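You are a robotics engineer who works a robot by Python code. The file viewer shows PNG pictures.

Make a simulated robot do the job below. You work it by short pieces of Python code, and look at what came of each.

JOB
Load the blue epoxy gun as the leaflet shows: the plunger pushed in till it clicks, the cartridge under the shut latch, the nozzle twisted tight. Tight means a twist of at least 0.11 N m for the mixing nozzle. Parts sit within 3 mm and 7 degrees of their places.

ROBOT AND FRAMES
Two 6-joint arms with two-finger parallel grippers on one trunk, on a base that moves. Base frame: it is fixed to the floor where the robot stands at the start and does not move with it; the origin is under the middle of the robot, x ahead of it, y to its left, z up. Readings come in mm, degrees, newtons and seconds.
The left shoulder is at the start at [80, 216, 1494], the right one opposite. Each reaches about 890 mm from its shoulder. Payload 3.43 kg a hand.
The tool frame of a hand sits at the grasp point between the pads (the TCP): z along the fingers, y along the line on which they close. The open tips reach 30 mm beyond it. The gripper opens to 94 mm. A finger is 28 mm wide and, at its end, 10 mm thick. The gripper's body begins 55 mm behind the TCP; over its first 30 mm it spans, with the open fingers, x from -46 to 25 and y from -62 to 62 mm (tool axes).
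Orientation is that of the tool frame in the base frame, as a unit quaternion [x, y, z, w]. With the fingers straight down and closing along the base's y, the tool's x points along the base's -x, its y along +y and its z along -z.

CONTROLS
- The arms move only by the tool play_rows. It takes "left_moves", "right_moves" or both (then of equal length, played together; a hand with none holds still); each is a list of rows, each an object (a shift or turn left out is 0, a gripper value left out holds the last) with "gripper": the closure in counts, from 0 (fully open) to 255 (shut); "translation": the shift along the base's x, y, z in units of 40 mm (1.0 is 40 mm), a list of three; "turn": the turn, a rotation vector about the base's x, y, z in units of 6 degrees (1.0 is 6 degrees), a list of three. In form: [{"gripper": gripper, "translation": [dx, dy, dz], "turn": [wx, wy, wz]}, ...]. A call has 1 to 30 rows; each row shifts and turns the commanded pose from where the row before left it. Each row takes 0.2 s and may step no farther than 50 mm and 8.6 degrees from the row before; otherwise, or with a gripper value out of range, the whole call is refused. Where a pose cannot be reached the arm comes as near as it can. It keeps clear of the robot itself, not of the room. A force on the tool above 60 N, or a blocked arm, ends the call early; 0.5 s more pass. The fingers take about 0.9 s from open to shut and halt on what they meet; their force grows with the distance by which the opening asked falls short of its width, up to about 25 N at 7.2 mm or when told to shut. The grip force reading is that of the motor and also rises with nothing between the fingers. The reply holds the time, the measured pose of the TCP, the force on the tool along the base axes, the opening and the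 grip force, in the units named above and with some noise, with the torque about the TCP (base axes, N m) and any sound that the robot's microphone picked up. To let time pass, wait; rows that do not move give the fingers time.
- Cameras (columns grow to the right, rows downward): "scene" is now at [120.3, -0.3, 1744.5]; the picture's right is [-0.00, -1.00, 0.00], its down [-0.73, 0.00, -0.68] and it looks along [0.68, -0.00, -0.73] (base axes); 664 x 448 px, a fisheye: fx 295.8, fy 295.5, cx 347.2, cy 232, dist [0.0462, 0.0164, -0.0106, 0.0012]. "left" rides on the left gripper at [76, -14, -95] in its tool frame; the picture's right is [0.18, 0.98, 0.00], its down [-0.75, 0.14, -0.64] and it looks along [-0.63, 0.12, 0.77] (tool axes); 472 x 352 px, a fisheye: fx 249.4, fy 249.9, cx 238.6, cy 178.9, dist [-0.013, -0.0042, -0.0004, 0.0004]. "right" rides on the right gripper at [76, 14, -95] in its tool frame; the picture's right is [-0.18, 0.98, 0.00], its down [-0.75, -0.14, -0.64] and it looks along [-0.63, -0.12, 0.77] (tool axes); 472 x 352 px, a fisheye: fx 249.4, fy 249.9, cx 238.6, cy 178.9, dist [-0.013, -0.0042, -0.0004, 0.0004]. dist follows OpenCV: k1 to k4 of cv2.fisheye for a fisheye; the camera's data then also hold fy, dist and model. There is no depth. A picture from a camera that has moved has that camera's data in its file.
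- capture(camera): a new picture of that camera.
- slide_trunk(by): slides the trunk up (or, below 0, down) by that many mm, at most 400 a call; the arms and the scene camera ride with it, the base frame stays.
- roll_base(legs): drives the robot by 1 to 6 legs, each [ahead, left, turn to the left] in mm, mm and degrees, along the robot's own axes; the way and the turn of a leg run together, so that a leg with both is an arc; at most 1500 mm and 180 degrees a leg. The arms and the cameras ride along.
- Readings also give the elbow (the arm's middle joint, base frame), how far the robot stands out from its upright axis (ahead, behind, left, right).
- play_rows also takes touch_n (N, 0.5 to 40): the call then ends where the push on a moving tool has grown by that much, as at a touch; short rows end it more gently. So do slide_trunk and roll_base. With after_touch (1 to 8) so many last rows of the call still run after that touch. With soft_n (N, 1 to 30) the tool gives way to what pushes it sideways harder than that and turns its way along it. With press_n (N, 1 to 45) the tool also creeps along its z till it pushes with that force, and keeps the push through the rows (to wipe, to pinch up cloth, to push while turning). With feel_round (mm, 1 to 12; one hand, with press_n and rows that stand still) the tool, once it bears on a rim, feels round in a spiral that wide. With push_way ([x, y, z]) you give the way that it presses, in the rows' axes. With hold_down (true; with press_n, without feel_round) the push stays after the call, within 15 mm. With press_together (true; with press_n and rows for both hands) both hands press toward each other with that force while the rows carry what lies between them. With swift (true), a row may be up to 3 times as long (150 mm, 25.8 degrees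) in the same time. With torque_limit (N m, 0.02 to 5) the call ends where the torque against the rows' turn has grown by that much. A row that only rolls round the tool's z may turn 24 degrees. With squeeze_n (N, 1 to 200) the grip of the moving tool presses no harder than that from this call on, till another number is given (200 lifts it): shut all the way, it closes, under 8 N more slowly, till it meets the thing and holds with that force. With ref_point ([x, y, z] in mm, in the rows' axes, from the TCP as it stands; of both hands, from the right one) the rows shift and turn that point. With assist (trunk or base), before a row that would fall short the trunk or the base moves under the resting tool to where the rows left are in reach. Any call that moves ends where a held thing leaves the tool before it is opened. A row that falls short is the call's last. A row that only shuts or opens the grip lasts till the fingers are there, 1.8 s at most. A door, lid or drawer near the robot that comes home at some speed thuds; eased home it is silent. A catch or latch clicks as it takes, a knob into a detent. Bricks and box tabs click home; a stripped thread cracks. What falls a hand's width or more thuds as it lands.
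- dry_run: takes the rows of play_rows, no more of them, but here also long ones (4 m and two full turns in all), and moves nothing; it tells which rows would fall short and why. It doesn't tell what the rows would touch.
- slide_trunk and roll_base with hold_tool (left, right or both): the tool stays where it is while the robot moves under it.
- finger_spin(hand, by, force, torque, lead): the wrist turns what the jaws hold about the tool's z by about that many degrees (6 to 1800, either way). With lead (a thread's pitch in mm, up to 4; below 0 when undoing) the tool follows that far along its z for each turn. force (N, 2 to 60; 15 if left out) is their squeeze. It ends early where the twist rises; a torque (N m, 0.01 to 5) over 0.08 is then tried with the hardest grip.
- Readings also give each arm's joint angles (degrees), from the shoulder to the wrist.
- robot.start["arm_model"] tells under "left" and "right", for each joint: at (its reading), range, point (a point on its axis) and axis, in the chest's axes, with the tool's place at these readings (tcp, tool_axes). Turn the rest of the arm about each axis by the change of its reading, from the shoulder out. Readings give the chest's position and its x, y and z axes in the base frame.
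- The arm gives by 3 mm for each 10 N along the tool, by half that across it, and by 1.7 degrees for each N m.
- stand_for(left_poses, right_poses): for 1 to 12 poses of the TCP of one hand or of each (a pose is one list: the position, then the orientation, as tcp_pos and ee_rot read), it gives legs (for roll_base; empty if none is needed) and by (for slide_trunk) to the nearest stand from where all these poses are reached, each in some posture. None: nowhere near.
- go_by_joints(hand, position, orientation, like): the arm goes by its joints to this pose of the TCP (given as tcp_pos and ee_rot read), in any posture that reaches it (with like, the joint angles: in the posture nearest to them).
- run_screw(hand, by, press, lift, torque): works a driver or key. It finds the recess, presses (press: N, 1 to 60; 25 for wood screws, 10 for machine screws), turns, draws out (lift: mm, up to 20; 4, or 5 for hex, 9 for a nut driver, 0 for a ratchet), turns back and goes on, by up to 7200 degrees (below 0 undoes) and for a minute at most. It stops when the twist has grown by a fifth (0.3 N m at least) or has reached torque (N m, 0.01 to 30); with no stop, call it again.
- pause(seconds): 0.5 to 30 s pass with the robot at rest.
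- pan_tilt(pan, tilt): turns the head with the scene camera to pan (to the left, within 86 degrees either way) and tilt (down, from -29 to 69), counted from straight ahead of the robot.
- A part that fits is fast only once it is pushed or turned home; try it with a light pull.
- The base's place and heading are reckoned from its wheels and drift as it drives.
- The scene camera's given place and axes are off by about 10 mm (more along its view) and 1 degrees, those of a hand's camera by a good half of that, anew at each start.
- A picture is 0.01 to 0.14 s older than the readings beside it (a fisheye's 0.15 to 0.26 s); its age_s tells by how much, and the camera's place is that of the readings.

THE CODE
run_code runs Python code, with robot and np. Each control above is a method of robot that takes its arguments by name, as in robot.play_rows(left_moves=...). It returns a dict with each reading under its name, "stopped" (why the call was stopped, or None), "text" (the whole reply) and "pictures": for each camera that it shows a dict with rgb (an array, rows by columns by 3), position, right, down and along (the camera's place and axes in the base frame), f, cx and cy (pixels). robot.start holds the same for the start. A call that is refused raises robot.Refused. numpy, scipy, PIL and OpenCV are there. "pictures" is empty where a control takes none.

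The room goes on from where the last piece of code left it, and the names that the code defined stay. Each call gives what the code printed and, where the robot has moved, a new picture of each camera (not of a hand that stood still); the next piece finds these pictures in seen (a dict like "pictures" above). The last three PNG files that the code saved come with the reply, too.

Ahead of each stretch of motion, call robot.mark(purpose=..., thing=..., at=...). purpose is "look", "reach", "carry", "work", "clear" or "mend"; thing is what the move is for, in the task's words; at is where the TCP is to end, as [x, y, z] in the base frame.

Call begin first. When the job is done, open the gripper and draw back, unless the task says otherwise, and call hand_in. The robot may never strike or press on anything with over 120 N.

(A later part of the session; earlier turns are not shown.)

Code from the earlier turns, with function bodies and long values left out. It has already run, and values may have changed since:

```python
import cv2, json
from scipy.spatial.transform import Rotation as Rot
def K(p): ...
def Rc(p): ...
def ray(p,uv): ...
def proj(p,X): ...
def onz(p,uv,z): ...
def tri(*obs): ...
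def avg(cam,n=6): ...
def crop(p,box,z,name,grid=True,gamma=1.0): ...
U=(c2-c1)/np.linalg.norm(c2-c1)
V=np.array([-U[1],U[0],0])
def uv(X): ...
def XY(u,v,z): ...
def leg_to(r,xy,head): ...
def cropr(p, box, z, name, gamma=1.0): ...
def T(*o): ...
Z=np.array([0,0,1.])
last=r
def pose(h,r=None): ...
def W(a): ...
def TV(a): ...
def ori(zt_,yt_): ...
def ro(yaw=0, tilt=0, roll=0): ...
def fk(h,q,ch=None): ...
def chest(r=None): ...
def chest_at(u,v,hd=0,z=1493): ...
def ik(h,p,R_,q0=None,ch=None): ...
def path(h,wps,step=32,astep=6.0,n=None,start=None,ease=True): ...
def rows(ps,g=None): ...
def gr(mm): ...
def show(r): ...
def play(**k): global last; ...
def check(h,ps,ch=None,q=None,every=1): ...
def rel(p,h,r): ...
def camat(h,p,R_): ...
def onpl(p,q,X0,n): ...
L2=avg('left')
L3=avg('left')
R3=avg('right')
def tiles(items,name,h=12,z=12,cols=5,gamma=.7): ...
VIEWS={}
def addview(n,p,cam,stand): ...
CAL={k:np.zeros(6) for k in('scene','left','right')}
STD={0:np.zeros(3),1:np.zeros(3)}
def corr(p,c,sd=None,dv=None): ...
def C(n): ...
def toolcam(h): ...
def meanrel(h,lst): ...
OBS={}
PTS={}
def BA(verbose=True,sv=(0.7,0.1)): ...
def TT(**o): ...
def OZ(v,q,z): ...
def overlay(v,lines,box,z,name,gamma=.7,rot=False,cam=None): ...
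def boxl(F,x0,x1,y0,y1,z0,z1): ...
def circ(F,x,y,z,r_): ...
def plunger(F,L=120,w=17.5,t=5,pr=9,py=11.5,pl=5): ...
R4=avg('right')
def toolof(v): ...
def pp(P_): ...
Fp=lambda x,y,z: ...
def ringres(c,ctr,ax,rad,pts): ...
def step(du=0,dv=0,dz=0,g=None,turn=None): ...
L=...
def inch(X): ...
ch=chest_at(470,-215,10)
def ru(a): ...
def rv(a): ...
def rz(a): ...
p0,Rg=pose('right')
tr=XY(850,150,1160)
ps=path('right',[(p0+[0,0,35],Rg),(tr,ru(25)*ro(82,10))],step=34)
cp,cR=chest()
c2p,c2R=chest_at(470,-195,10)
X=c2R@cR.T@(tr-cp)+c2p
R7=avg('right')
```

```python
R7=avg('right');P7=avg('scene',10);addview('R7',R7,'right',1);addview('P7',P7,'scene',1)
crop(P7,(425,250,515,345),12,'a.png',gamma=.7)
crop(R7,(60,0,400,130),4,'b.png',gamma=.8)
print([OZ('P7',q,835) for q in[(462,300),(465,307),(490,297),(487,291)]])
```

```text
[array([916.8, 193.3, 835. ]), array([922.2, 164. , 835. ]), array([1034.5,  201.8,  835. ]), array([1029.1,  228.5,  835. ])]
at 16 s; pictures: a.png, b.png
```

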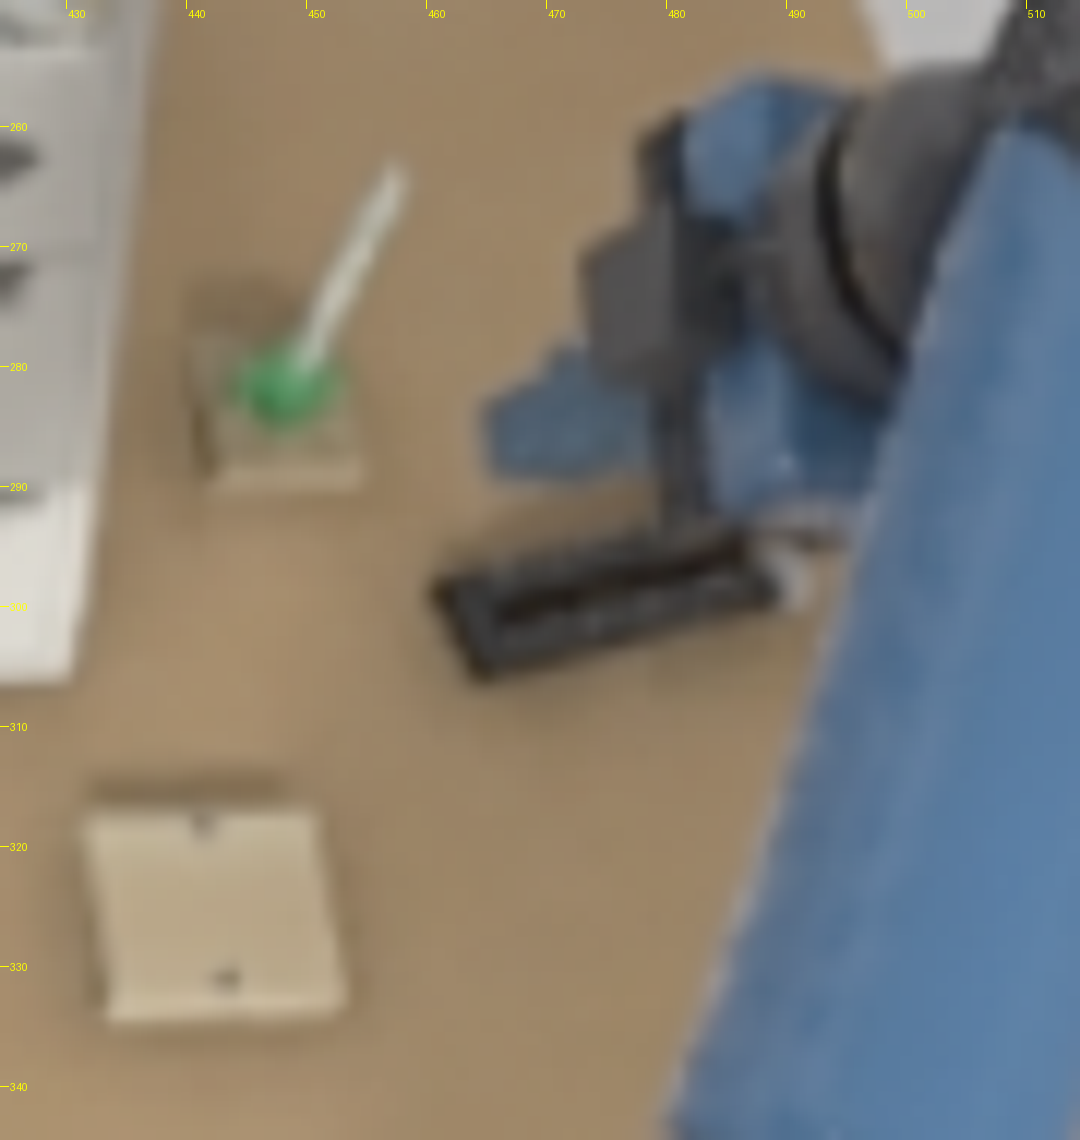

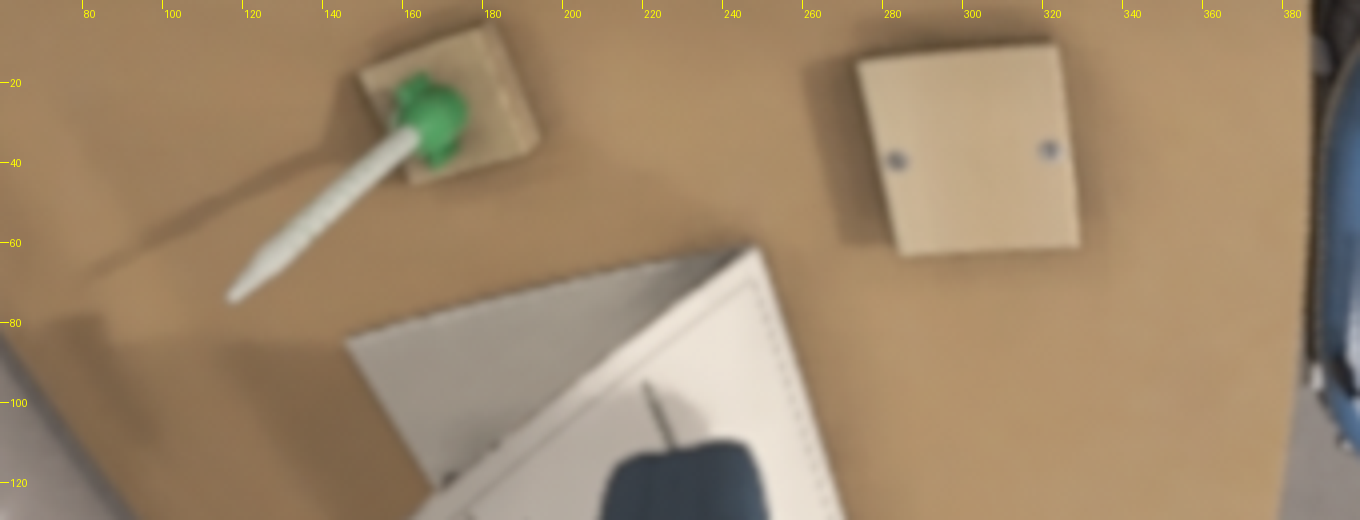

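```python
tcL=corr(toolcam('left'),CAL['left']);tcL['rgb']=L2['rgb']
tcR=corr(toolcam('right'),CAL['right'])
# near edge of the pads (x=+14): recover y,z
for nm,qs in(('Lf near',[(163.7,110.7),(158,122),(153,135),(147,156),(141,173),(130,198),(119,222)]),('Rf near',[(333.3,140.5),(338,155),(342.5,172),(351,196),(362,222),(372,246)])):
    print(nm,[onpl(tcL,q,np.array([13.9,0,0]),np.array([1.,0,0])) for q in qs])
for nm,qs in(('Lf far',[(162.3,153.5),(160,162),(156,170),(153,175)]),('Rf far',[(317.3,176.7),(321,187),(326,200)])):
    print(nm,[onpl(tcL,q,np.array([-13.9,0,0]),np.array([1.,0,0])) for q in qs])
L=[([[x,y*46.8,z] for z in(-40,30)],(255,255,0)) for x in(13.9,-13.9) for y in(-1,1)]+[([[x,y*46.8,z] for x in(13.9,-13.9)],(0,255,255)) for y in(-1,1) for z in(30,20,10,0)]
tcL['rgb']=L3['rgb']
overlay(None,L,(100,95,200,245),8,'a.png',.5,cam=tcL);overlay(None,L,(300,125,400,275),8,'b.png',.5,cam=tcL)
crop(R7,(170,95,280,230),8,'c.png',gamma=.5)
```

```text
Lf near [array([ 13.9, -48.8,  29.6]), array([ 13.9, -48.1,  16.2]), array([ 13.9, -47. ,   3.5]), array([ 13.9, -44.8, -12.6]), array([ 13.9, -43.9, -23.3]), array([ 13.9, -43.8, -36.4]), array([ 13.9, -44.1, -46.9])]
Rf near [array([13.9, 48.6, 29.6]), array([13.9, 45.9, 13.7]), array([13.9, 43. , -1.7]), array([ 13.9,  41.2, -18.8]), array([ 13.9,  41.1, -33.7]), array([ 13.9,  41.3, -45.4])]
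Lf far [array([-13.9, -48.8,  29.1]), array([-13.9, -48. ,  20.6]), array([-13.9, -48.4,  13.1]), array([-13.9, -48.9,   8.6])]
Rf far [array([-13.9,  49. ,  29.8]), array([-13.9,  48.9,  19.8]), array([-13.9,  49.1,   8.4])]
at 16 s; pictures: a.png, b.png, c.png
```

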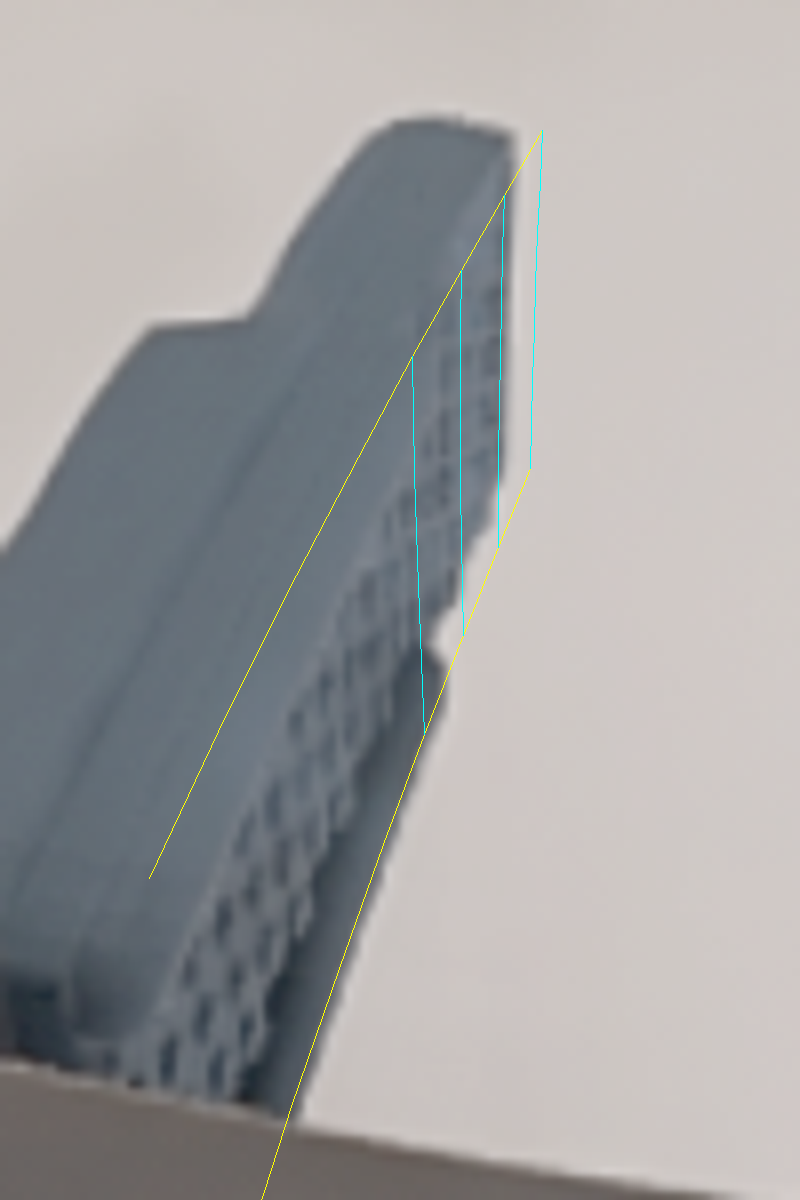

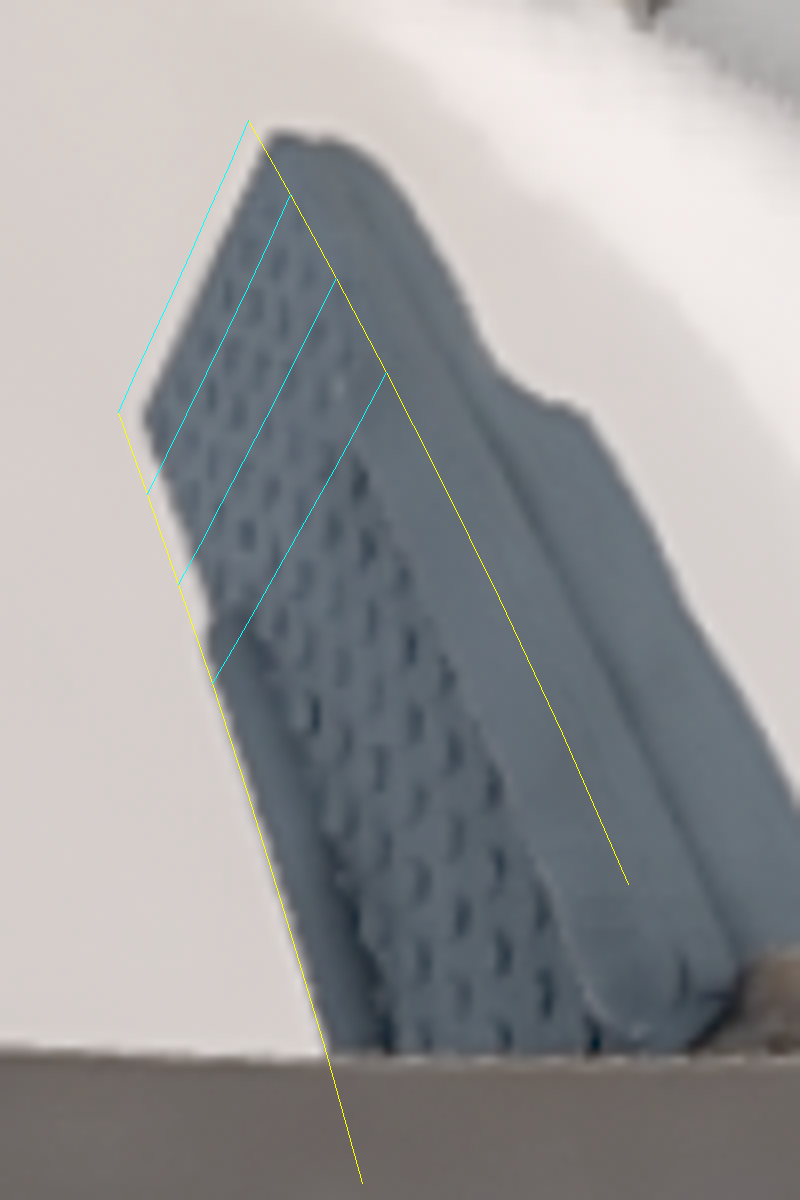

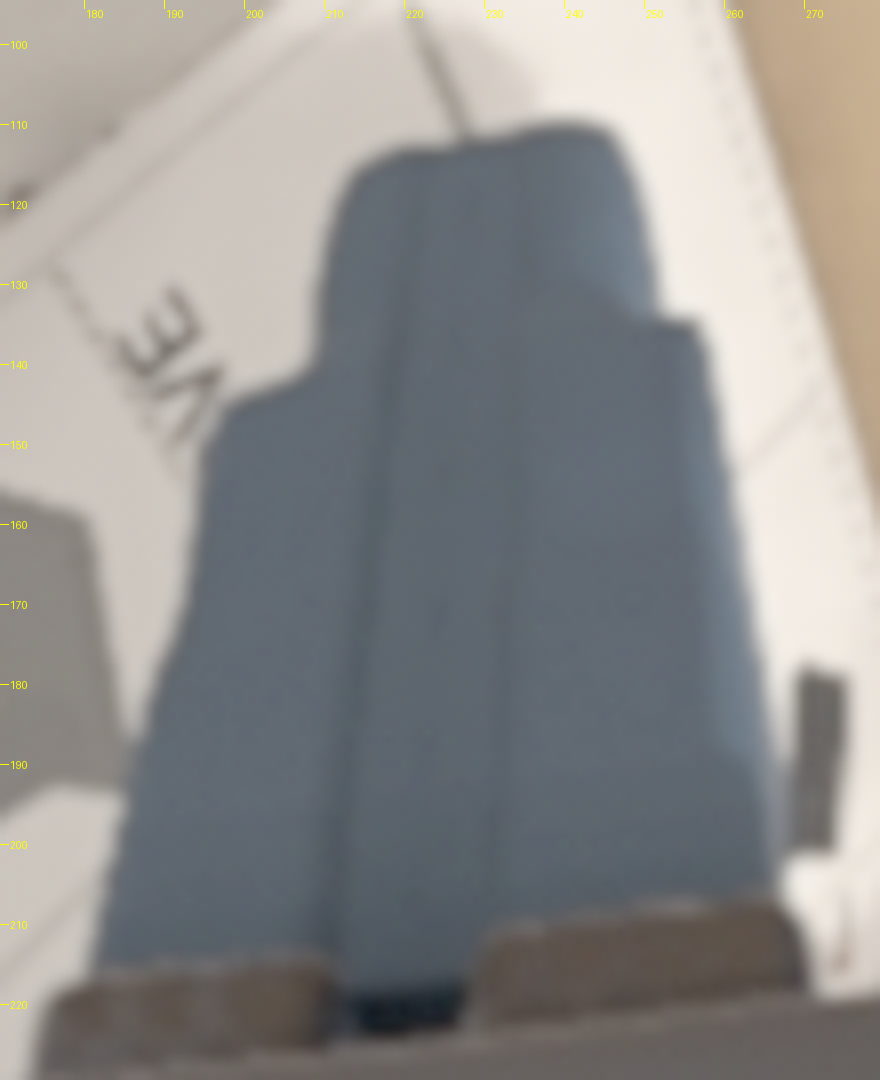

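```python
tr=XY(990,201,900)
ps=path('right',[(XY(935,150,1015),ru(8)*ro(96,6)),(tr,ro(108,0))],step=30)
check('right',ps,every=4)
robot.mark(purpose='mend',thing='plunger',at=tr.tolist())
play(right_moves=rows(ps,gr(54)))
R8=avg('right');addview('R8',R8,'right',1);P8=avg('scene');addview('P8',P8,'scene',1)
crop(R8,(150,40,330,230),7,'a.png',gamma=.6)
```

```text
0 [ 855.4  117.5 1063.8] [  27.1   16.3    0.    98.6   17.2 -103.5 -106.1] 0.0 elb [ 762.7 -215.5 1156.5] wr [ 892.7   58.8 1256.6]
4 [ 930.5  147.3 1019.7] [  30.3   28.1    0.    73.9    9.6  -97.8 -122.5] 0.0 elb [ 801.1 -161.  1191.7] wr [ 953.3  118.6 1221.4]
8 [982.6 188.8 931.2] [  30.2   52.9    0.    12.5    2.3  -63.3 -134.8] 7.8 elb [ 852.5  -66.  1304.8] wr [ 982.9  174.1 1139. ]
9 [988.1 197.1 910.2] [  29.8   51.5    0.    12.5    0.7  -59.5 -135.6] 23.8 elb [ 848.3  -69.3 1297.1] wr [ 975.1  168.  1124.5]
10 [990. 201. 900.] [  29.6   50.8    0.    12.5   -0.   -57.7 -135.9] 31.4 elb [ 846.1  -70.8 1293.4] wr [ 971.   165.1 1117.5]
t 18.8 stopped None
left [ 485.8  359.7 1188.8] z [-0.098, 0.464, -0.881] y [-0.979, -0.204, 0.002] F [-0.  -0.3 -0.6] T [0.022, 0.0, 0.01] open 93.6 grip 0.1 q [-22.2, 62.8, 0.0, 35.6, -15.2, -74.6, 33.2]
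right [978.1 186.4 937.9] z [-0.031, 0.034, -0.999] y [0.246, -0.968, -0.041] F [-0.9  0.7 -0.1] T [0.018, -0.009, -0.02] open 54.1 grip 0.1 q [30.0, 54.2, 0.0, 11.1, 2.8, -64.4, -133.7]
  >> right hand out of reach, approached as far as the arm can: row 8 (row 8: the arm is stretched; short by 12.0 mm and 1.0 degrees)
  >> right joints allow a turn about the tool's z of: [300.0, -30.0]
at 19 s; pictures: scene, right, a.png
```

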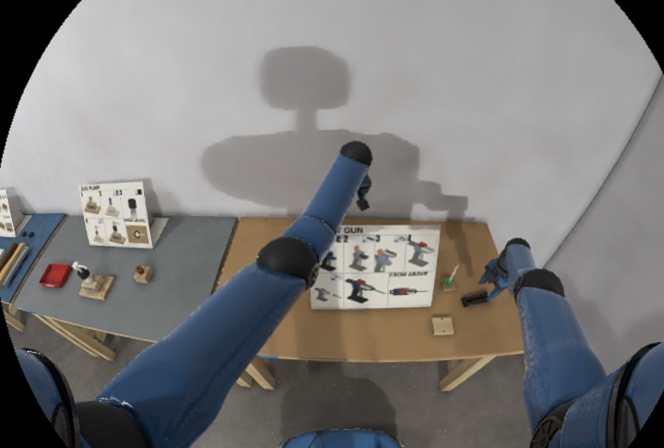

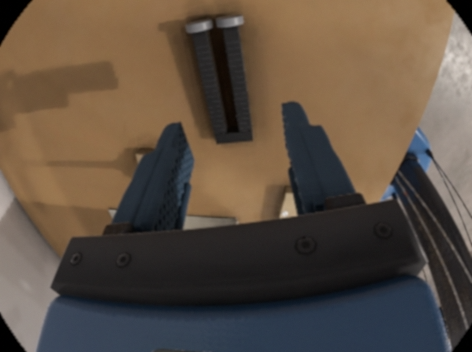

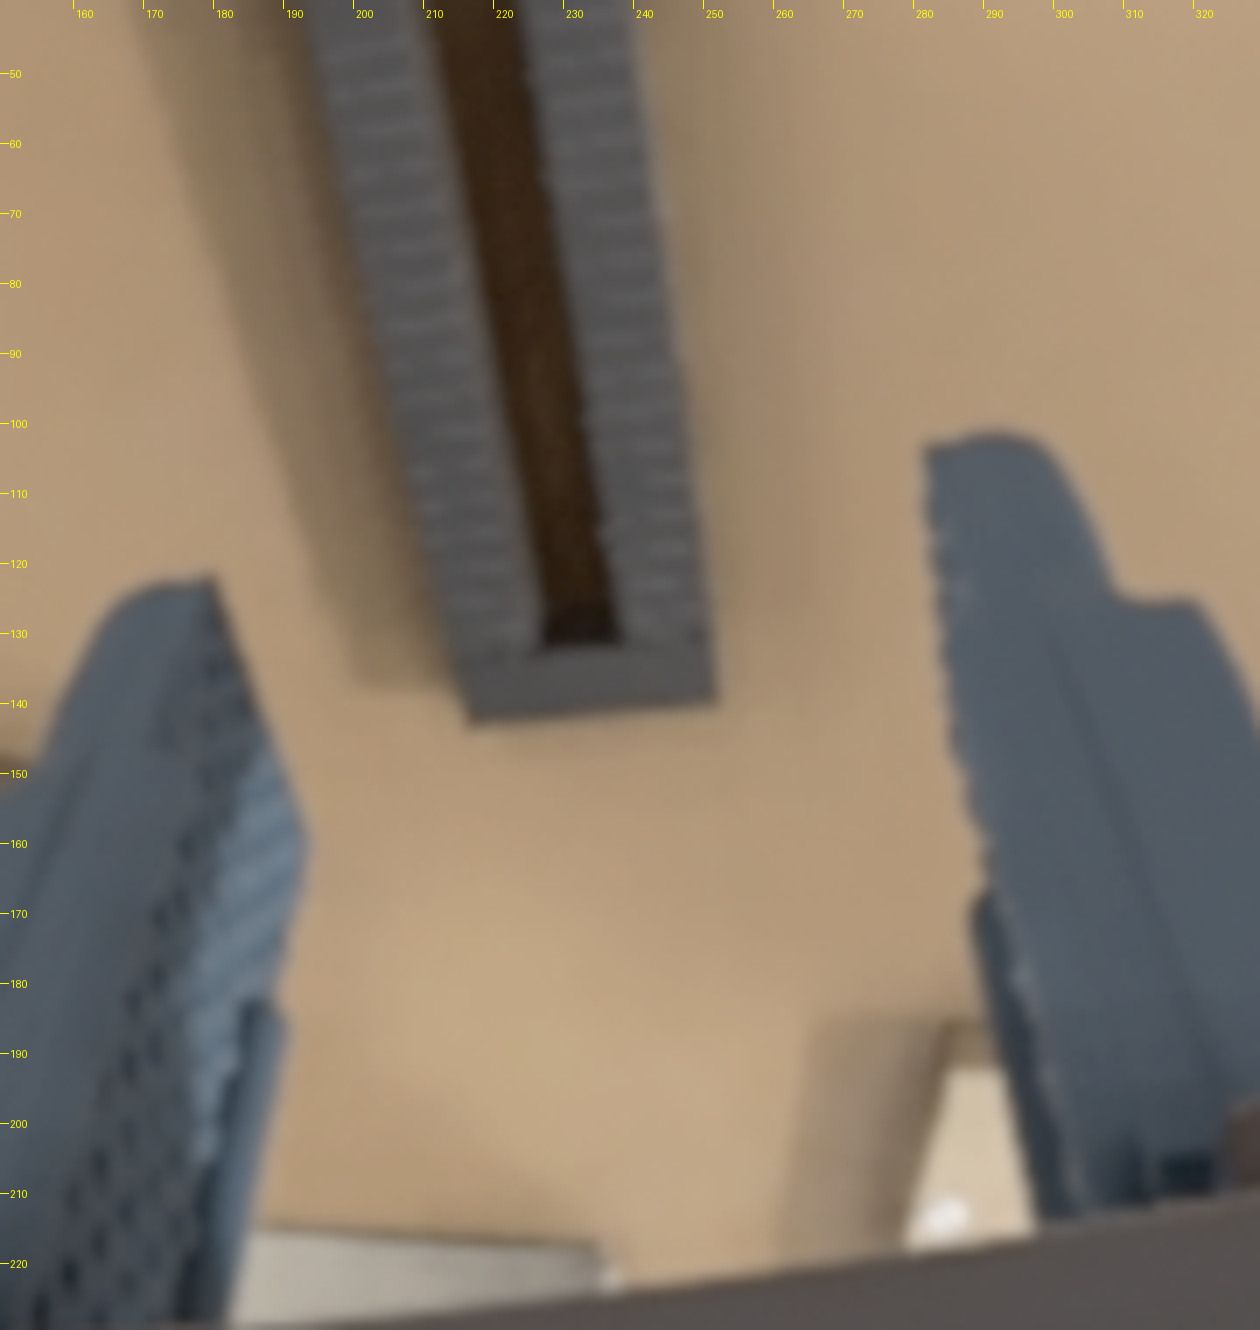

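```python
H0=np.degrees(np.arctan2(V[1],V[0]))
lg=leg_to(last,XY(475,-200,0),H0+9);print(lg)
robot.mark(purpose='mend',thing='plunger',at=pose('right')[0].tolist())
last=robot.roll_base(legs=[lg],hold_tool='both');show(last);print(last['robot x, y, heading'],uv(last['chest position']))
```

```text
[225.8609052708493, -6.788378398225084, 7.542480963798155]
t 20.2 stopped None
left [ 484.6  359.3 1187.8] z [-0.1, 0.464, -0.88] y [-0.979, -0.205, 0.003] F [ 0.8  0.1 -0.1] T [-0.004, -0.009, -0.02] open 93.6 grip 0.1 q [-22.6, 61.3, 0.0, 38.6, -15.3, -76.2, 33.1]
right [977.7 186.4 938. ] z [-0.032, 0.033, -0.999] y [0.247, -0.968, -0.04] F [ 0.1  0.  -0.4] T [-0.036, -0.005, 0.0] open 54.1 grip 0.0 q [30.4, 58.3, 0.0, 1.9, 2.9, -59.3, -134.4]
  >> cut short: leg 1
[208.1, -466.0, 27.9] [ 491.2 -421.2 1492. ]
at 20 s; pictures: scene
```

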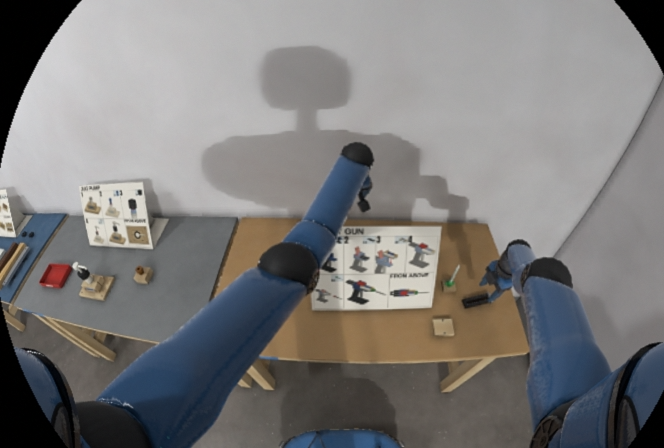

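```python
p0,R0_=pose('right')
ps=path('right',[(XY(975,180,975),ro(106,0))],n=4)
check('right',ps,q=[30,45,0,30,3,-70,-134])
d=robot.dry_run(right_moves=rows(ps));print(d['text']);print({k:v for k,v in d.items() if k not in('text','pictures')})
```

```text
0 [977.7 186.4 938. ] [  30.4   49.2    0.    21.5    2.7  -69.8 -133.9] 0.0 elb [ 846.8  -72.7 1283.1] wr [ 984.3  179.5 1142.8]
1 [977.3 185.3 944.4] [  30.3   46.7    0.    27.7    2.2  -73.7 -133.7] 0.0 elb [ 841.7  -80.5 1270.4] wr [ 982.6  179.6 1149.3]
2 [976.3 183.1 957.3] [  30.    44.     0.    35.5    1.2  -79.1 -133.6] 0.0 elb [ 835.3  -89.4 1256.9] wr [ 979.4  179.8 1162.3]
3 [975.4 181.  969.4] [  29.7   42.3    0.    40.8    0.4  -83.  -133.7] 0.0 elb [ 831.   -94.8 1249.1] wr [ 976.4  179.9 1174.4]
4 [975. 180. 975.] [  29.6   41.8    0.    43.     0.   -84.7 -133.8] 0.0 elb [ 829.3  -96.8 1246.3] wr [ 974.9  179.9 1180. ]
right hand would fall short: row 1, 2, 3, 4 (row 1: joint 3 at its end (1 is at the shoulder); short by 5.0 mm and 0.0 degrees; another posture of the arm reaches the last pose; with assist the robot looks for a place from which the rows are in reach)
{'stopped': None, 'right hand would fall short': 'row 1, 2, 3, 4 (row 1: joint 3 at its end (1 is at the shoulder); short by 5.0 mm and 0.0 degrees; another posture of the arm reaches the last pose; with assist the robot looks for a place from which the rows are in reach)'}
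at 20 s; pictures: scene
```

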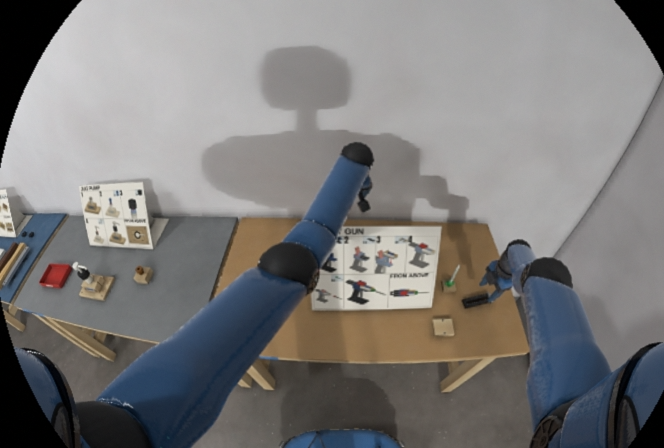

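```python
q0=np.array(last['right_joint angles']);tg=XY(980,190,965);Rt=ro(106,0)
q1,e=ik('right',tg,Rt,[30,45,0,30,3,-70,-134]);print(q1,e)
print([uv(fk('right',q0+(q1-q0)*t)[0]) for t in np.linspace(0,1,6)])
robot.mark(purpose='mend',thing='plunger',at=tg.tolist())
last=robot.go_by_joints(hand='right',position=tg.tolist(),orientation=Rt.as_quat().tolist(),like=q1.tolist());show(last)
if last['right_joint angles'][3]>22:
    lg=leg_to(last,XY(475,-200,0),H0+9);print(lg)
    last=robot.roll_base(legs=[lg],hold_tool='both');show(last);print(last['robot x, y, heading'],uv(last['chest position']))
```

```text
[  29.6   46.8    0.    31.5    0.   -78.3 -133.7] 4.874764460091271e-12
[array([977.3, 186.1, 938.2]), array([979.1, 189.8, 941.7]), array([980.4, 192.1, 946.1]), array([980.9, 192.9, 951.6]), array([980.8, 192.2, 957.9]), array([980., 190., 965.])]
t 21.7 stopped None
left [ 484.6  358.8 1188.2] z [-0.1, 0.464, -0.88] y [-0.979, -0.205, 0.003] F [0.6 0.9 0.2] T [-0.004, -0.031, 0.01] open 93.6 grip 0.0 q [-22.6, 61.3, 0.0, 38.5, -15.3, -76.1, 33.1]
right [981.5 190.8 964. ] z [-0.004, 0.002, -1.0] y [0.274, -0.962, -0.003] F [-0.5  0.4 -0.7] T [-0.0, 0.022, 0.0] open 54.1 grip 0.1 q [29.7, 47.0, 0.0, 30.7, 0.3, -77.9, -133.8]
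[220.30310506738275, -6.428971713018417, 7.142480963798157]
t 26.6 stopped None
left [ 487.5  350.5 1189.3] z [-0.097, 0.464, -0.88] y [-0.98, -0.2, 0.003] F [ 0.3 -0.4 -0.3] T [-0.013, -0.005, 0.03] open 93.6 grip 0.0 q [-40.2, 31.1, 0.0, 97.2, -19.7, -105.9, 33.6]
right [982.1 180.8 964.7] z [0.001, -0.004, -1.0] y [0.272, -0.962, 0.004] F [ 0.3 -0.3 -0.9] T [0.014, -0.018, 0.01] open 54.1 grip 0.1 q [56.2, 9.1, 0.0, 92.6, -0.1, -101.9, -153.3]
[390.0, -362.7, 34.8] [ 478.5 -208.7 1493.2]
at 27 s; pictures: scene, right, left
```

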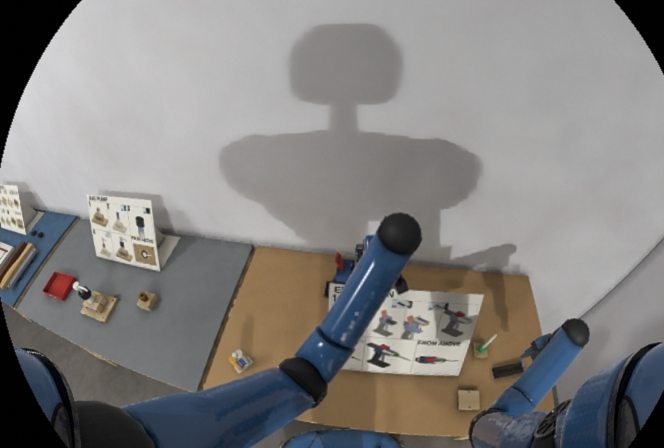

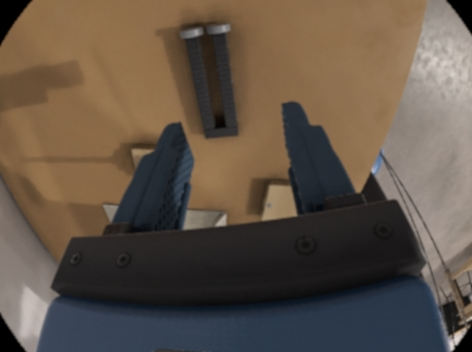

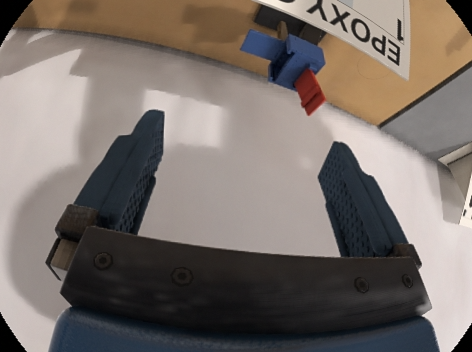

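```python
R9=avg('right');L9=avg('left');P9=avg('scene')
for n,p,c in(('R9',R9,'right'),('L9',L9,'left'),('P9',P9,'scene')): addview(n,p,c,2)
STD[2]=np.zeros(3)
def track(va,qa,vb,guess,h=5,srch=6,up=4):
    # NCC match of a patch between similar views
    A=cv2.resize(VIEWS[va]['p']['rgb'],None,fx=up,fy=up,interpolation=cv2.INTER_CUBIC).astype(np.float32);B=cv2.resize(VIEWS[vb]['p']['rgb'],None,fx=up,fy=up,interpolation=cv2.INTER_CUBIC).astype(np.float32)
    c=lambda q:((q[0]+.5)*up-.5,(q[1]+.5)*up-.5)
    t=cv2.getRectSubPix(A,(2*h*up+1,)*2,c(qa));w=cv2.getRectSubPix(B,(2*(h+srch)*up+1,)*2,c(guess))
    m=cv2.matchTemplate(w,t,cv2.TM_CCOEFF_NORMED);i,j=np.unravel_index(m.argmax(),m.shape)
    return (guess[0]+j/up-srch,guess[1]+i/up-srch),float(m.max())
it=[]
for n,v in[('tl','L9'),('latch_f','L9'),('br','P9'),('tr','P9'),('scr1','P9'),('scr2','P9'),('pt_nl','P9'),('pt_nr','P9'),('pt_fr','P9'),('pt_fl','P9'),('scr2','R9'),('pt_fr','R9'),('br','R9'),('lb_br','R9'),('scr2','R8'),('pt_fr','R8'),('br','R8'),('lb_br','R8'),('scr1','R7'),('scr2','R7'),('pt_nl','R7'),('pt_nr','R7'),('pt_fr','R7'),('pt_fl','R7'),('br','R7'),('lb_br','R7'),('tr','R7')]:
    it.append((VIEWS[v]['p'],proj(C(v),PTS[n]),n+' '+v))
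tiles(it,'a.png',h=9,z=12,cols=7)
crop(R9,(170,15,260,150),9,'b.png',gamma=.6);crop(R8,(170,5,270,155),9,'c.png',gamma=.6)
```

```text
at 27 s; pictures: a.png, b.png, c.png
```

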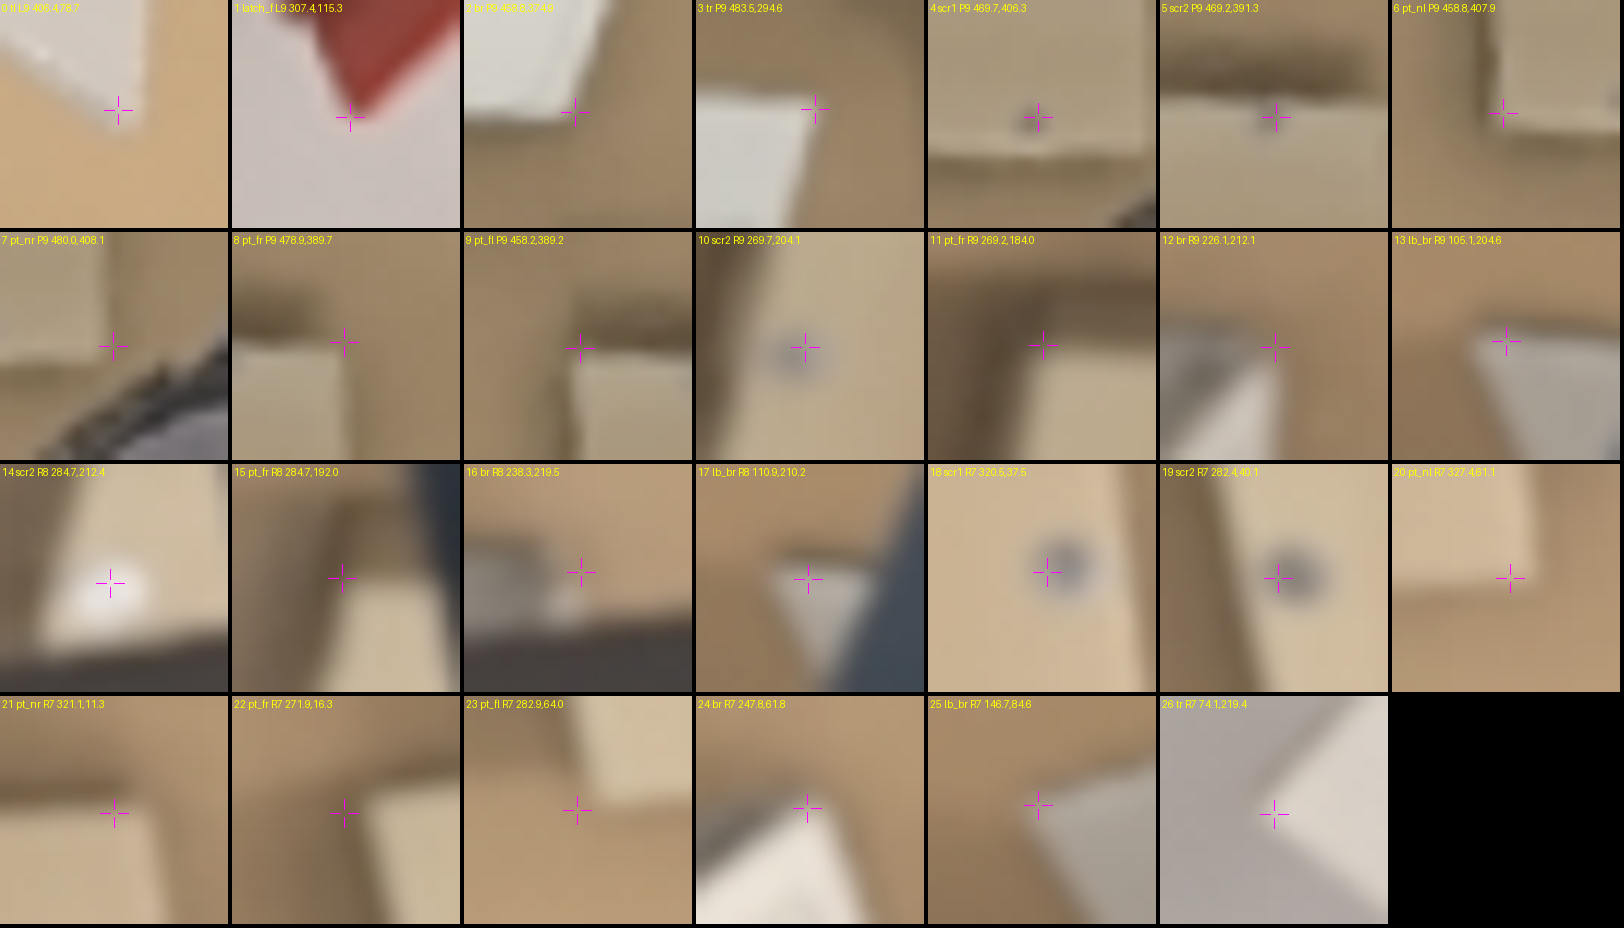

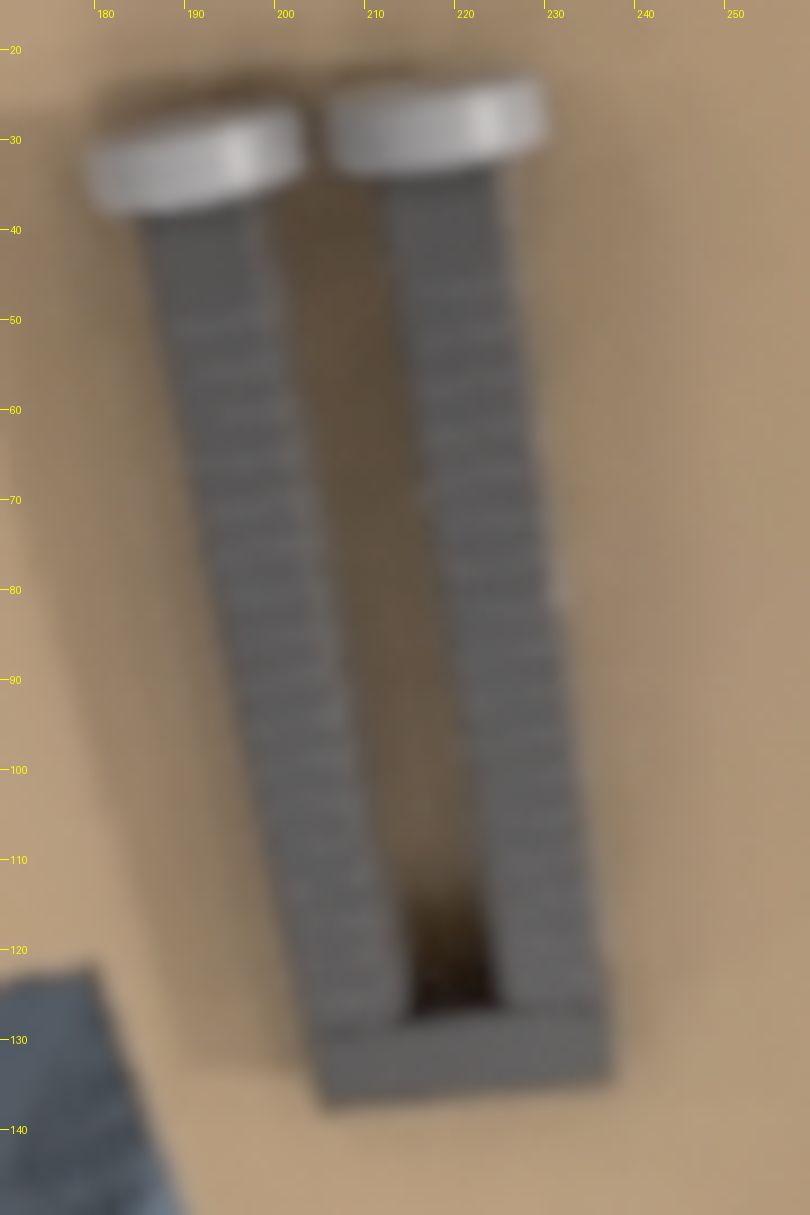

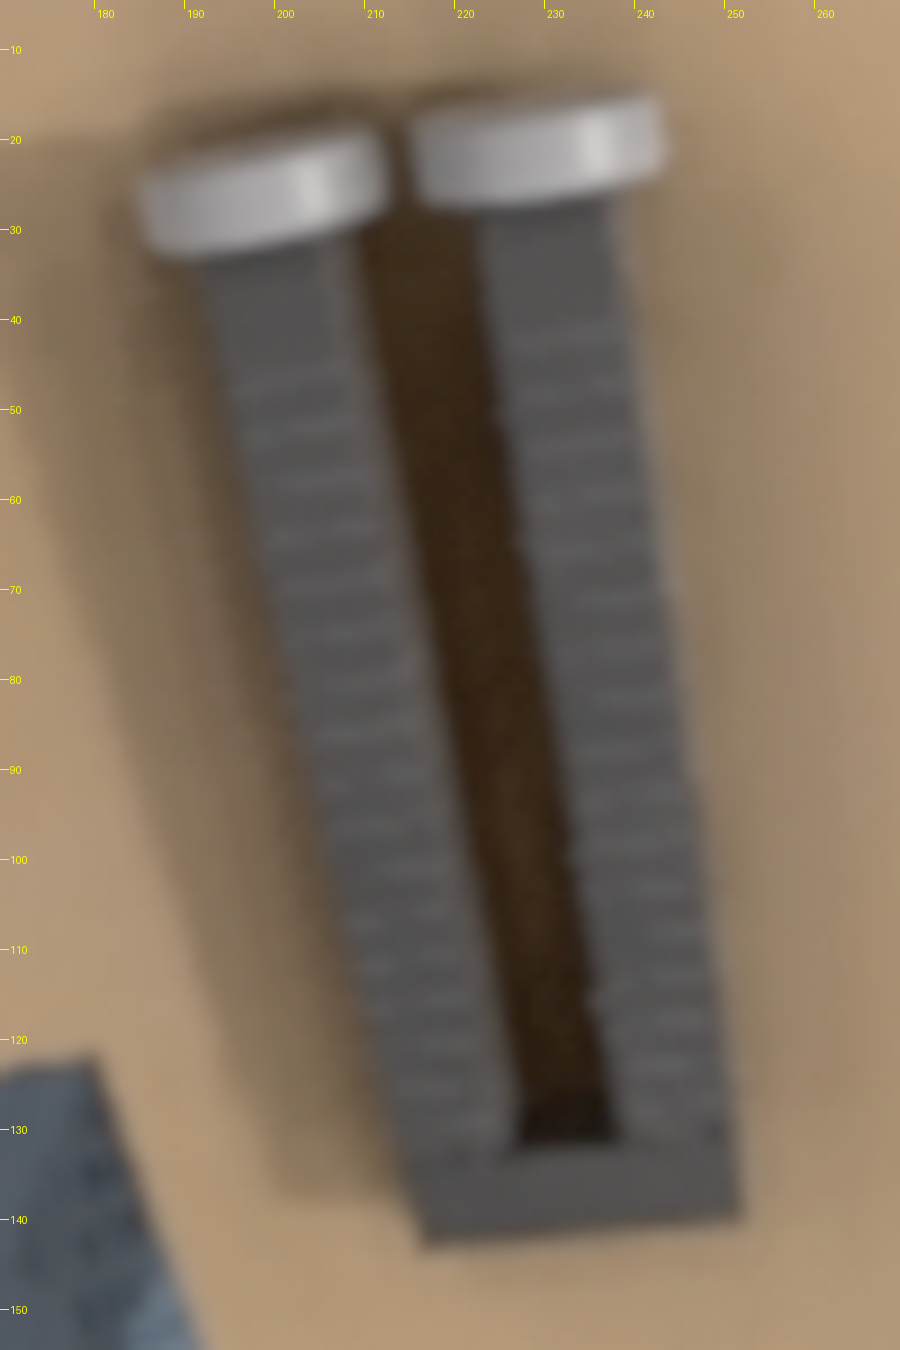

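```python
def nudge(n,v,dx,dy): OBS[n][v]=tuple(proj(C(v),PTS[n])+[dx,dy])
for a_ in[('latch_f','L9',.6,.5),('br','P9',-.3,.7),('tr','P9',.2,-.9),('scr1','P9',-.5,.4),('scr2','P9',-.3,.2),('pt_fl','P9',-.7,.6),('pt_fr','P9',-.4,.4),('scr2','R9',-.7,.7),('pt_fr','R9',-.4,.3),('lb_br','R9',-2.8,-.4),('scr2','R8',-.2,.5),('pt_fr','R8',.3,.2),('lb_br','R8',-2.9,-.8),('scr1','R7',1.4,-.4),('scr2','R7',1.1,-.1),('pt_nl','R7',2.2,.4),('pt_nr','R7',2.7,-.9),('pt_fr','R7',1.6,-1.6),('pt_fl','R7',1.7,-.4),('br','R7',.8,-.7),('lb_br','R7',-1,.5)]: nudge(*a_)
OBS['tl']['L9'],sc=track('L3',(413,72),'L9',(410,80));print(OBS['tl']['L9'],sc)
OBS['q_f']={'R8':(216,143.6),'R9':(204.8,138.3)};OBS['q_n']={'R8':(252.3,140.3),'R9':(238,135.2)}
OBS['nb_fr']={'R3':(1.5,52.5),'R4':(18,122.5),'R7':(149,17.5),'R8':(135.5,152),'R9':(131.5,148.7)}
OBS['nb_nr']={'R3':(29.5,29.5),'R4':(48,106),'R7':(177,7.5)}
OBS['nb_nl']={'R3':(58.5,60),'R4':(78.5,149.5),'R7':(190,38)}
OBS['ntip']={'R7':(116.5,74.5),'P7':(457.7,263),'P0':(464.7,203.3),'P9':(495,335)}
REF=2;STD[2]=np.zeros(3)
sg=BA()
for n in PTS: print(n,uv(PTS[n]),sg[n])
```

```text
(np.float64(408.0), np.float64(79.25)) 0.9883004426956177
cost 83.6
scene [0.81, 6.61, -5.15, -0.38, 1.27, -0.19] sd [3.96, 3.82, 2.65, 0.22, 0.23, 0.15]
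left [-5.73, -1.34, 5.39, 0.21, 0.14, -0.2] sd [0.35, 0.57, 0.78, 0.18, 0.14, 0.1]
right [3.97, 4.71, 4.08, -0.38, -0.59, 0.14] sd [0.3, 0.56, 0.79, 0.16, 0.12, 0.09]
GP [ 13.8  29.7   1.7  24.  -65.5  40.3  22.1] STD {0: [-5.23, 9.43, 0.62], 1: [-0.59, 1.04, 0.07], 2: [0.0, 0.0, 0.0]}
fing 0.64 scr 0.29
P0 10 0.47 [-0.24, 0.03, -0.08, 0.01, 0.06, 0.0] []
L0 3 0.42 [0.22, 0.01, 0.8, -0.07, -0.08, 0.03] []
P1 8 0.29 [0.04, 0.1, -0.07, 0.01, 0.02, 0.01] []
L1 6 0.38 [-0.15, -0.22, 0.04, 0.01, -0.0, -0.0] []
R1 10 0.32 [-1.2, -0.43, -0.25, -0.05, 0.12, -0.06] []
L2 5 0.42 [0.11, 0.09, -1.01, -0.04, 0.05, 0.03] []
L3 2 0.13 [-0.04, 0.13, 0.2, 0.01, 0.01, -0.01] []
R3 14 0.38 [0.24, -1.79, 0.85, -0.0, -0.05, -0.04] []
P3 4 0.2 [0.16, -0.03, 0.18, -0.0, -0.08, -0.02] []
R4 13 0.3 [-0.73, 0.96, 0.46, 0.07, 0.12, -0.04] []
R5 4 0.2 [0.98, 0.27, 0.05, 0.01, -0.04, -0.07] []
R7 12 0.36 [0.75, 0.9, -1.02, 0.04, -0.09, 0.04] []
P7 1 0.12 [-0.06, -0.06, -0.05, -0.01, 0.03, -0.02] []
R8 6 0.58 [-0.1, 0.08, -0.13, -0.02, -0.03, 0.06] [('nb_fr', [-0.0, 1.9])]
R9 6 0.16 [-0.17, -0.23, 0.13, -0.01, 0.01, 0.03] []
L9 2 0.17 [0.17, 0.13, -0.08, 0.0, 0.0, 0.0] []
P9 7 0.32 [0.04, 0.05, -0.01, 0.01, -0.02, 0.01] []
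bl [372.9 164.4 825.5] [1.3 1.4 1.6]
tl [ 366.3  312.2 1086.9] [1.  1.2 1. ]
tr [ 787.5  328.5 1086.9] [1.2 1.3 1. ]
br [795.3 179.1 827.7] [1.  1.1 1.2]
x12 [ 479.2  307.9 1059. ] [1.7 1.1 1.2]
shelf1 [460.4 265.8 990.5] [1.5 1.1 1.5]
base1 [457.4 247.6 959.1] [1.5 1.1 1.7]
plf [762.9 118.2 844.7] [1.  1.2 1. ]
scr1 [824.9  76.3 836.8] [1.1 1.1 1. ]
scr2 [824.8 123.8 836.3] [1.  1.1 1. ]
gb_rn [322.  415.2 824.6] [4.9 2.4 5.6]
gb_rf [318.8 479.4 828.4] [3.  1.7 2.9]
latch_f [ 361.7  467.7 1028. ] [1.6 2.3 2.2]
c3 [1131.6  600.3  834. ] [13.6  4.7 10.9]
c2 [1138.1  -16.1  822.3] [ 7.2  6.6 10. ]
pln [762.2  83.2 844.4] [1.  1.2 1. ]
pt_fl [789.3 129.8 834.6] [1.  1.1 1. ]
pt_nl [789.9  70.7 834.6] [1.1 1.2 1.1]
pt_fr [858.7 129.8 835.4] [1.  1.1 1.1]
pt_nr [859.1  70.8 835.6] [1.1 1.1 1.2]
in_f [774.4 106.2 844.7] [1.2 2.5 2. ]
lb_br [786.3 371.1 824.6] [1.2 2.1 1.6]
q_f [919.2 206.5 839.2] [ 2.7  8.8 14.1]
q_n [924.4 172.7 837.2] [ 4.6  7.7 14.7]
nb_fr [899.6 292.9 836.6] [1.  1.3 1.3]
nb_nr [897.8 247.9 833.5] [1.7 1.7 2.1]
nb_nl [849.8 244.9 836.3] [1.5 2.  2.1]
ntip [874.2 268.8 961.1] [1.7 1.4 1.7]
at 27 s; pictures: none, as the robot has not moved
```

```python
for v,(qf,qn,pf,pn) in dict(R9=[(204.8,138.3),(238,135.2),(191.4,32.3),(218.3,28.5)],R8=[(216,143.6),(252.3,140.3),(198.7,26),(229.5,21.3)]).items():
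    a,b,c_,d=OZ(v,qf,836.7),OZ(v,qn,836.7),OZ(v,pf,836.7),OZ(v,pn,836.7)
    m0=(a+b)/2;m1=(c_+d)/2;print(v,a,b,c_,d,m0,m1,np.linalg.norm(a-b),np.linalg.norm(m1-m0),np.degrees(np.arctan2(*(m1-m0)[[1,0]])))
cur=toolof('R9');pp(cur)
```

```text
R9 [917.7 207.  836.7] [924.  172.7 836.7] [1026.7  221.6  836.7] [1030.8  198.4  836.7] [920.9 189.8 836.7] [1028.7  210.   836.7] 34.890158309113566 109.74315964657796 10.585153642092424
R8 [917.5 206.6 836.7] [924.  172.7 836.7] [1026.4  221.5  836.7] [1030.6  198.3  836.7] [920.7 189.7 836.7] [1028.5  209.9  836.7] 34.493617016907876 109.61716178550813 10.626908486327947
[982.9 179.4 964.9] x [0.962, 0.275, -0.002] y [0.275, -0.962, 0.004] z [-0.0, -0.005, -1.0]
at 27 s; pictures: none, as the robot has not moved
```

```python
yaw=10.6;ax=np.array([np.cos(np.radians(yaw)),np.sin(np.radians(yaw))])
g=np.array([920.8,189.8])+67*ax
Rg=ro(90+yaw,-2.5)
tg=XY(*g,832)-Rg.apply([0,0,30])
ps=path('right',[(tg,Rg)],step=25,start=cur)
check('right',ps,every=3)
d=robot.dry_run(right_moves=rows(ps));print(d['text'])
if 'every row' in d['text']:
    robot.mark(purpose='mend',thing='plunger',at=(tg-[0,0,5]).tolist())
    play(right_moves=rows(ps,gr(52)))
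    play(right_moves=[step(dz=-1.5)]*6,touch_n=2)
    R10=avg('right');crop(R10,(150,40,330,230),6,'a.png',gamma=.6)
```

```text
0 [982.9 179.4 964.9] [  56.4    8.9    0.    92.9   -0.2 -102.  -153.6] 0.0 elb [ 747.8  -34.4 1141.1] wr [ 982.9  180.3 1169.9]
3 [983.9 188.7 922.2] [  55.3    9.4    0.    84.7   -0.7  -93.2 -150.3] 0.0 elb [ 748.5  -31.3 1141.8] wr [ 980.3  188.4 1127.1]
6 [985.2 200.4 868.8] [  54.    11.4    0.    72.2   -1.3  -81.7 -146. ] 0.0 elb [ 756.   -20.7 1145.5] wr [ 976.9  198.8 1073.6]
7 [985.4 201.9 862. ] [  53.8   11.9    0.    70.4   -1.4  -80.2 -145.4] 0.0 elb [ 757.5  -18.7 1146.3] wr [ 976.5  200.2 1066.8]
every row is in reach
t 28.5 stopped None
left [ 487.4  350.6 1189.4] z [-0.097, 0.464, -0.88] y [-0.98, -0.2, 0.003] F [0.1 0.2 0.1] T [-0.018, -0.014, -0.04] open 93.6 grip 0.2 q [-40.2, 31.1, 0.0, 97.2, -19.7, -105.9, 33.6]
right [984.8 203.6 860.7] z [0.044, 0.005, -0.999] y [0.183, -0.983, 0.003] F [ 0.8 -0.3  0.4] T [0.018, -0.009, -0.05] open 52.0 grip 0.0 q [53.6, 12.3, 0.0, 69.7, -1.6, -80.0, -145.0]
  >> right joints allow a turn about the tool's z of: [310.0, -20.0]
t 30.1 stopped None
left [ 487.5  350.7 1189.4] z [-0.097, 0.464, -0.88] y [-0.98, -0.2, 0.003] F [-0.2 -0.7  0.2] T [0.004, 0.031, 0.0] open 93.6 grip 0.0 q [-40.2, 31.1, 0.0, 97.2, -19.7, -105.9, 33.6]
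right [983.6 203.1 854.4] z [0.042, 0.007, -0.999] y [0.182, -0.983, 0.001] F [ 0.3  0.2 -0.3] T [0.022, 0.0, -0.03] open 52.0 grip 0.1 q [53.6, 12.8, 0.0, 67.5, -1.6, -78.3, -145.0]
  >> right joints allow a turn about the tool's z of: [310.0, -20.0]
at 30 s; pictures: scene, right, a.png
```

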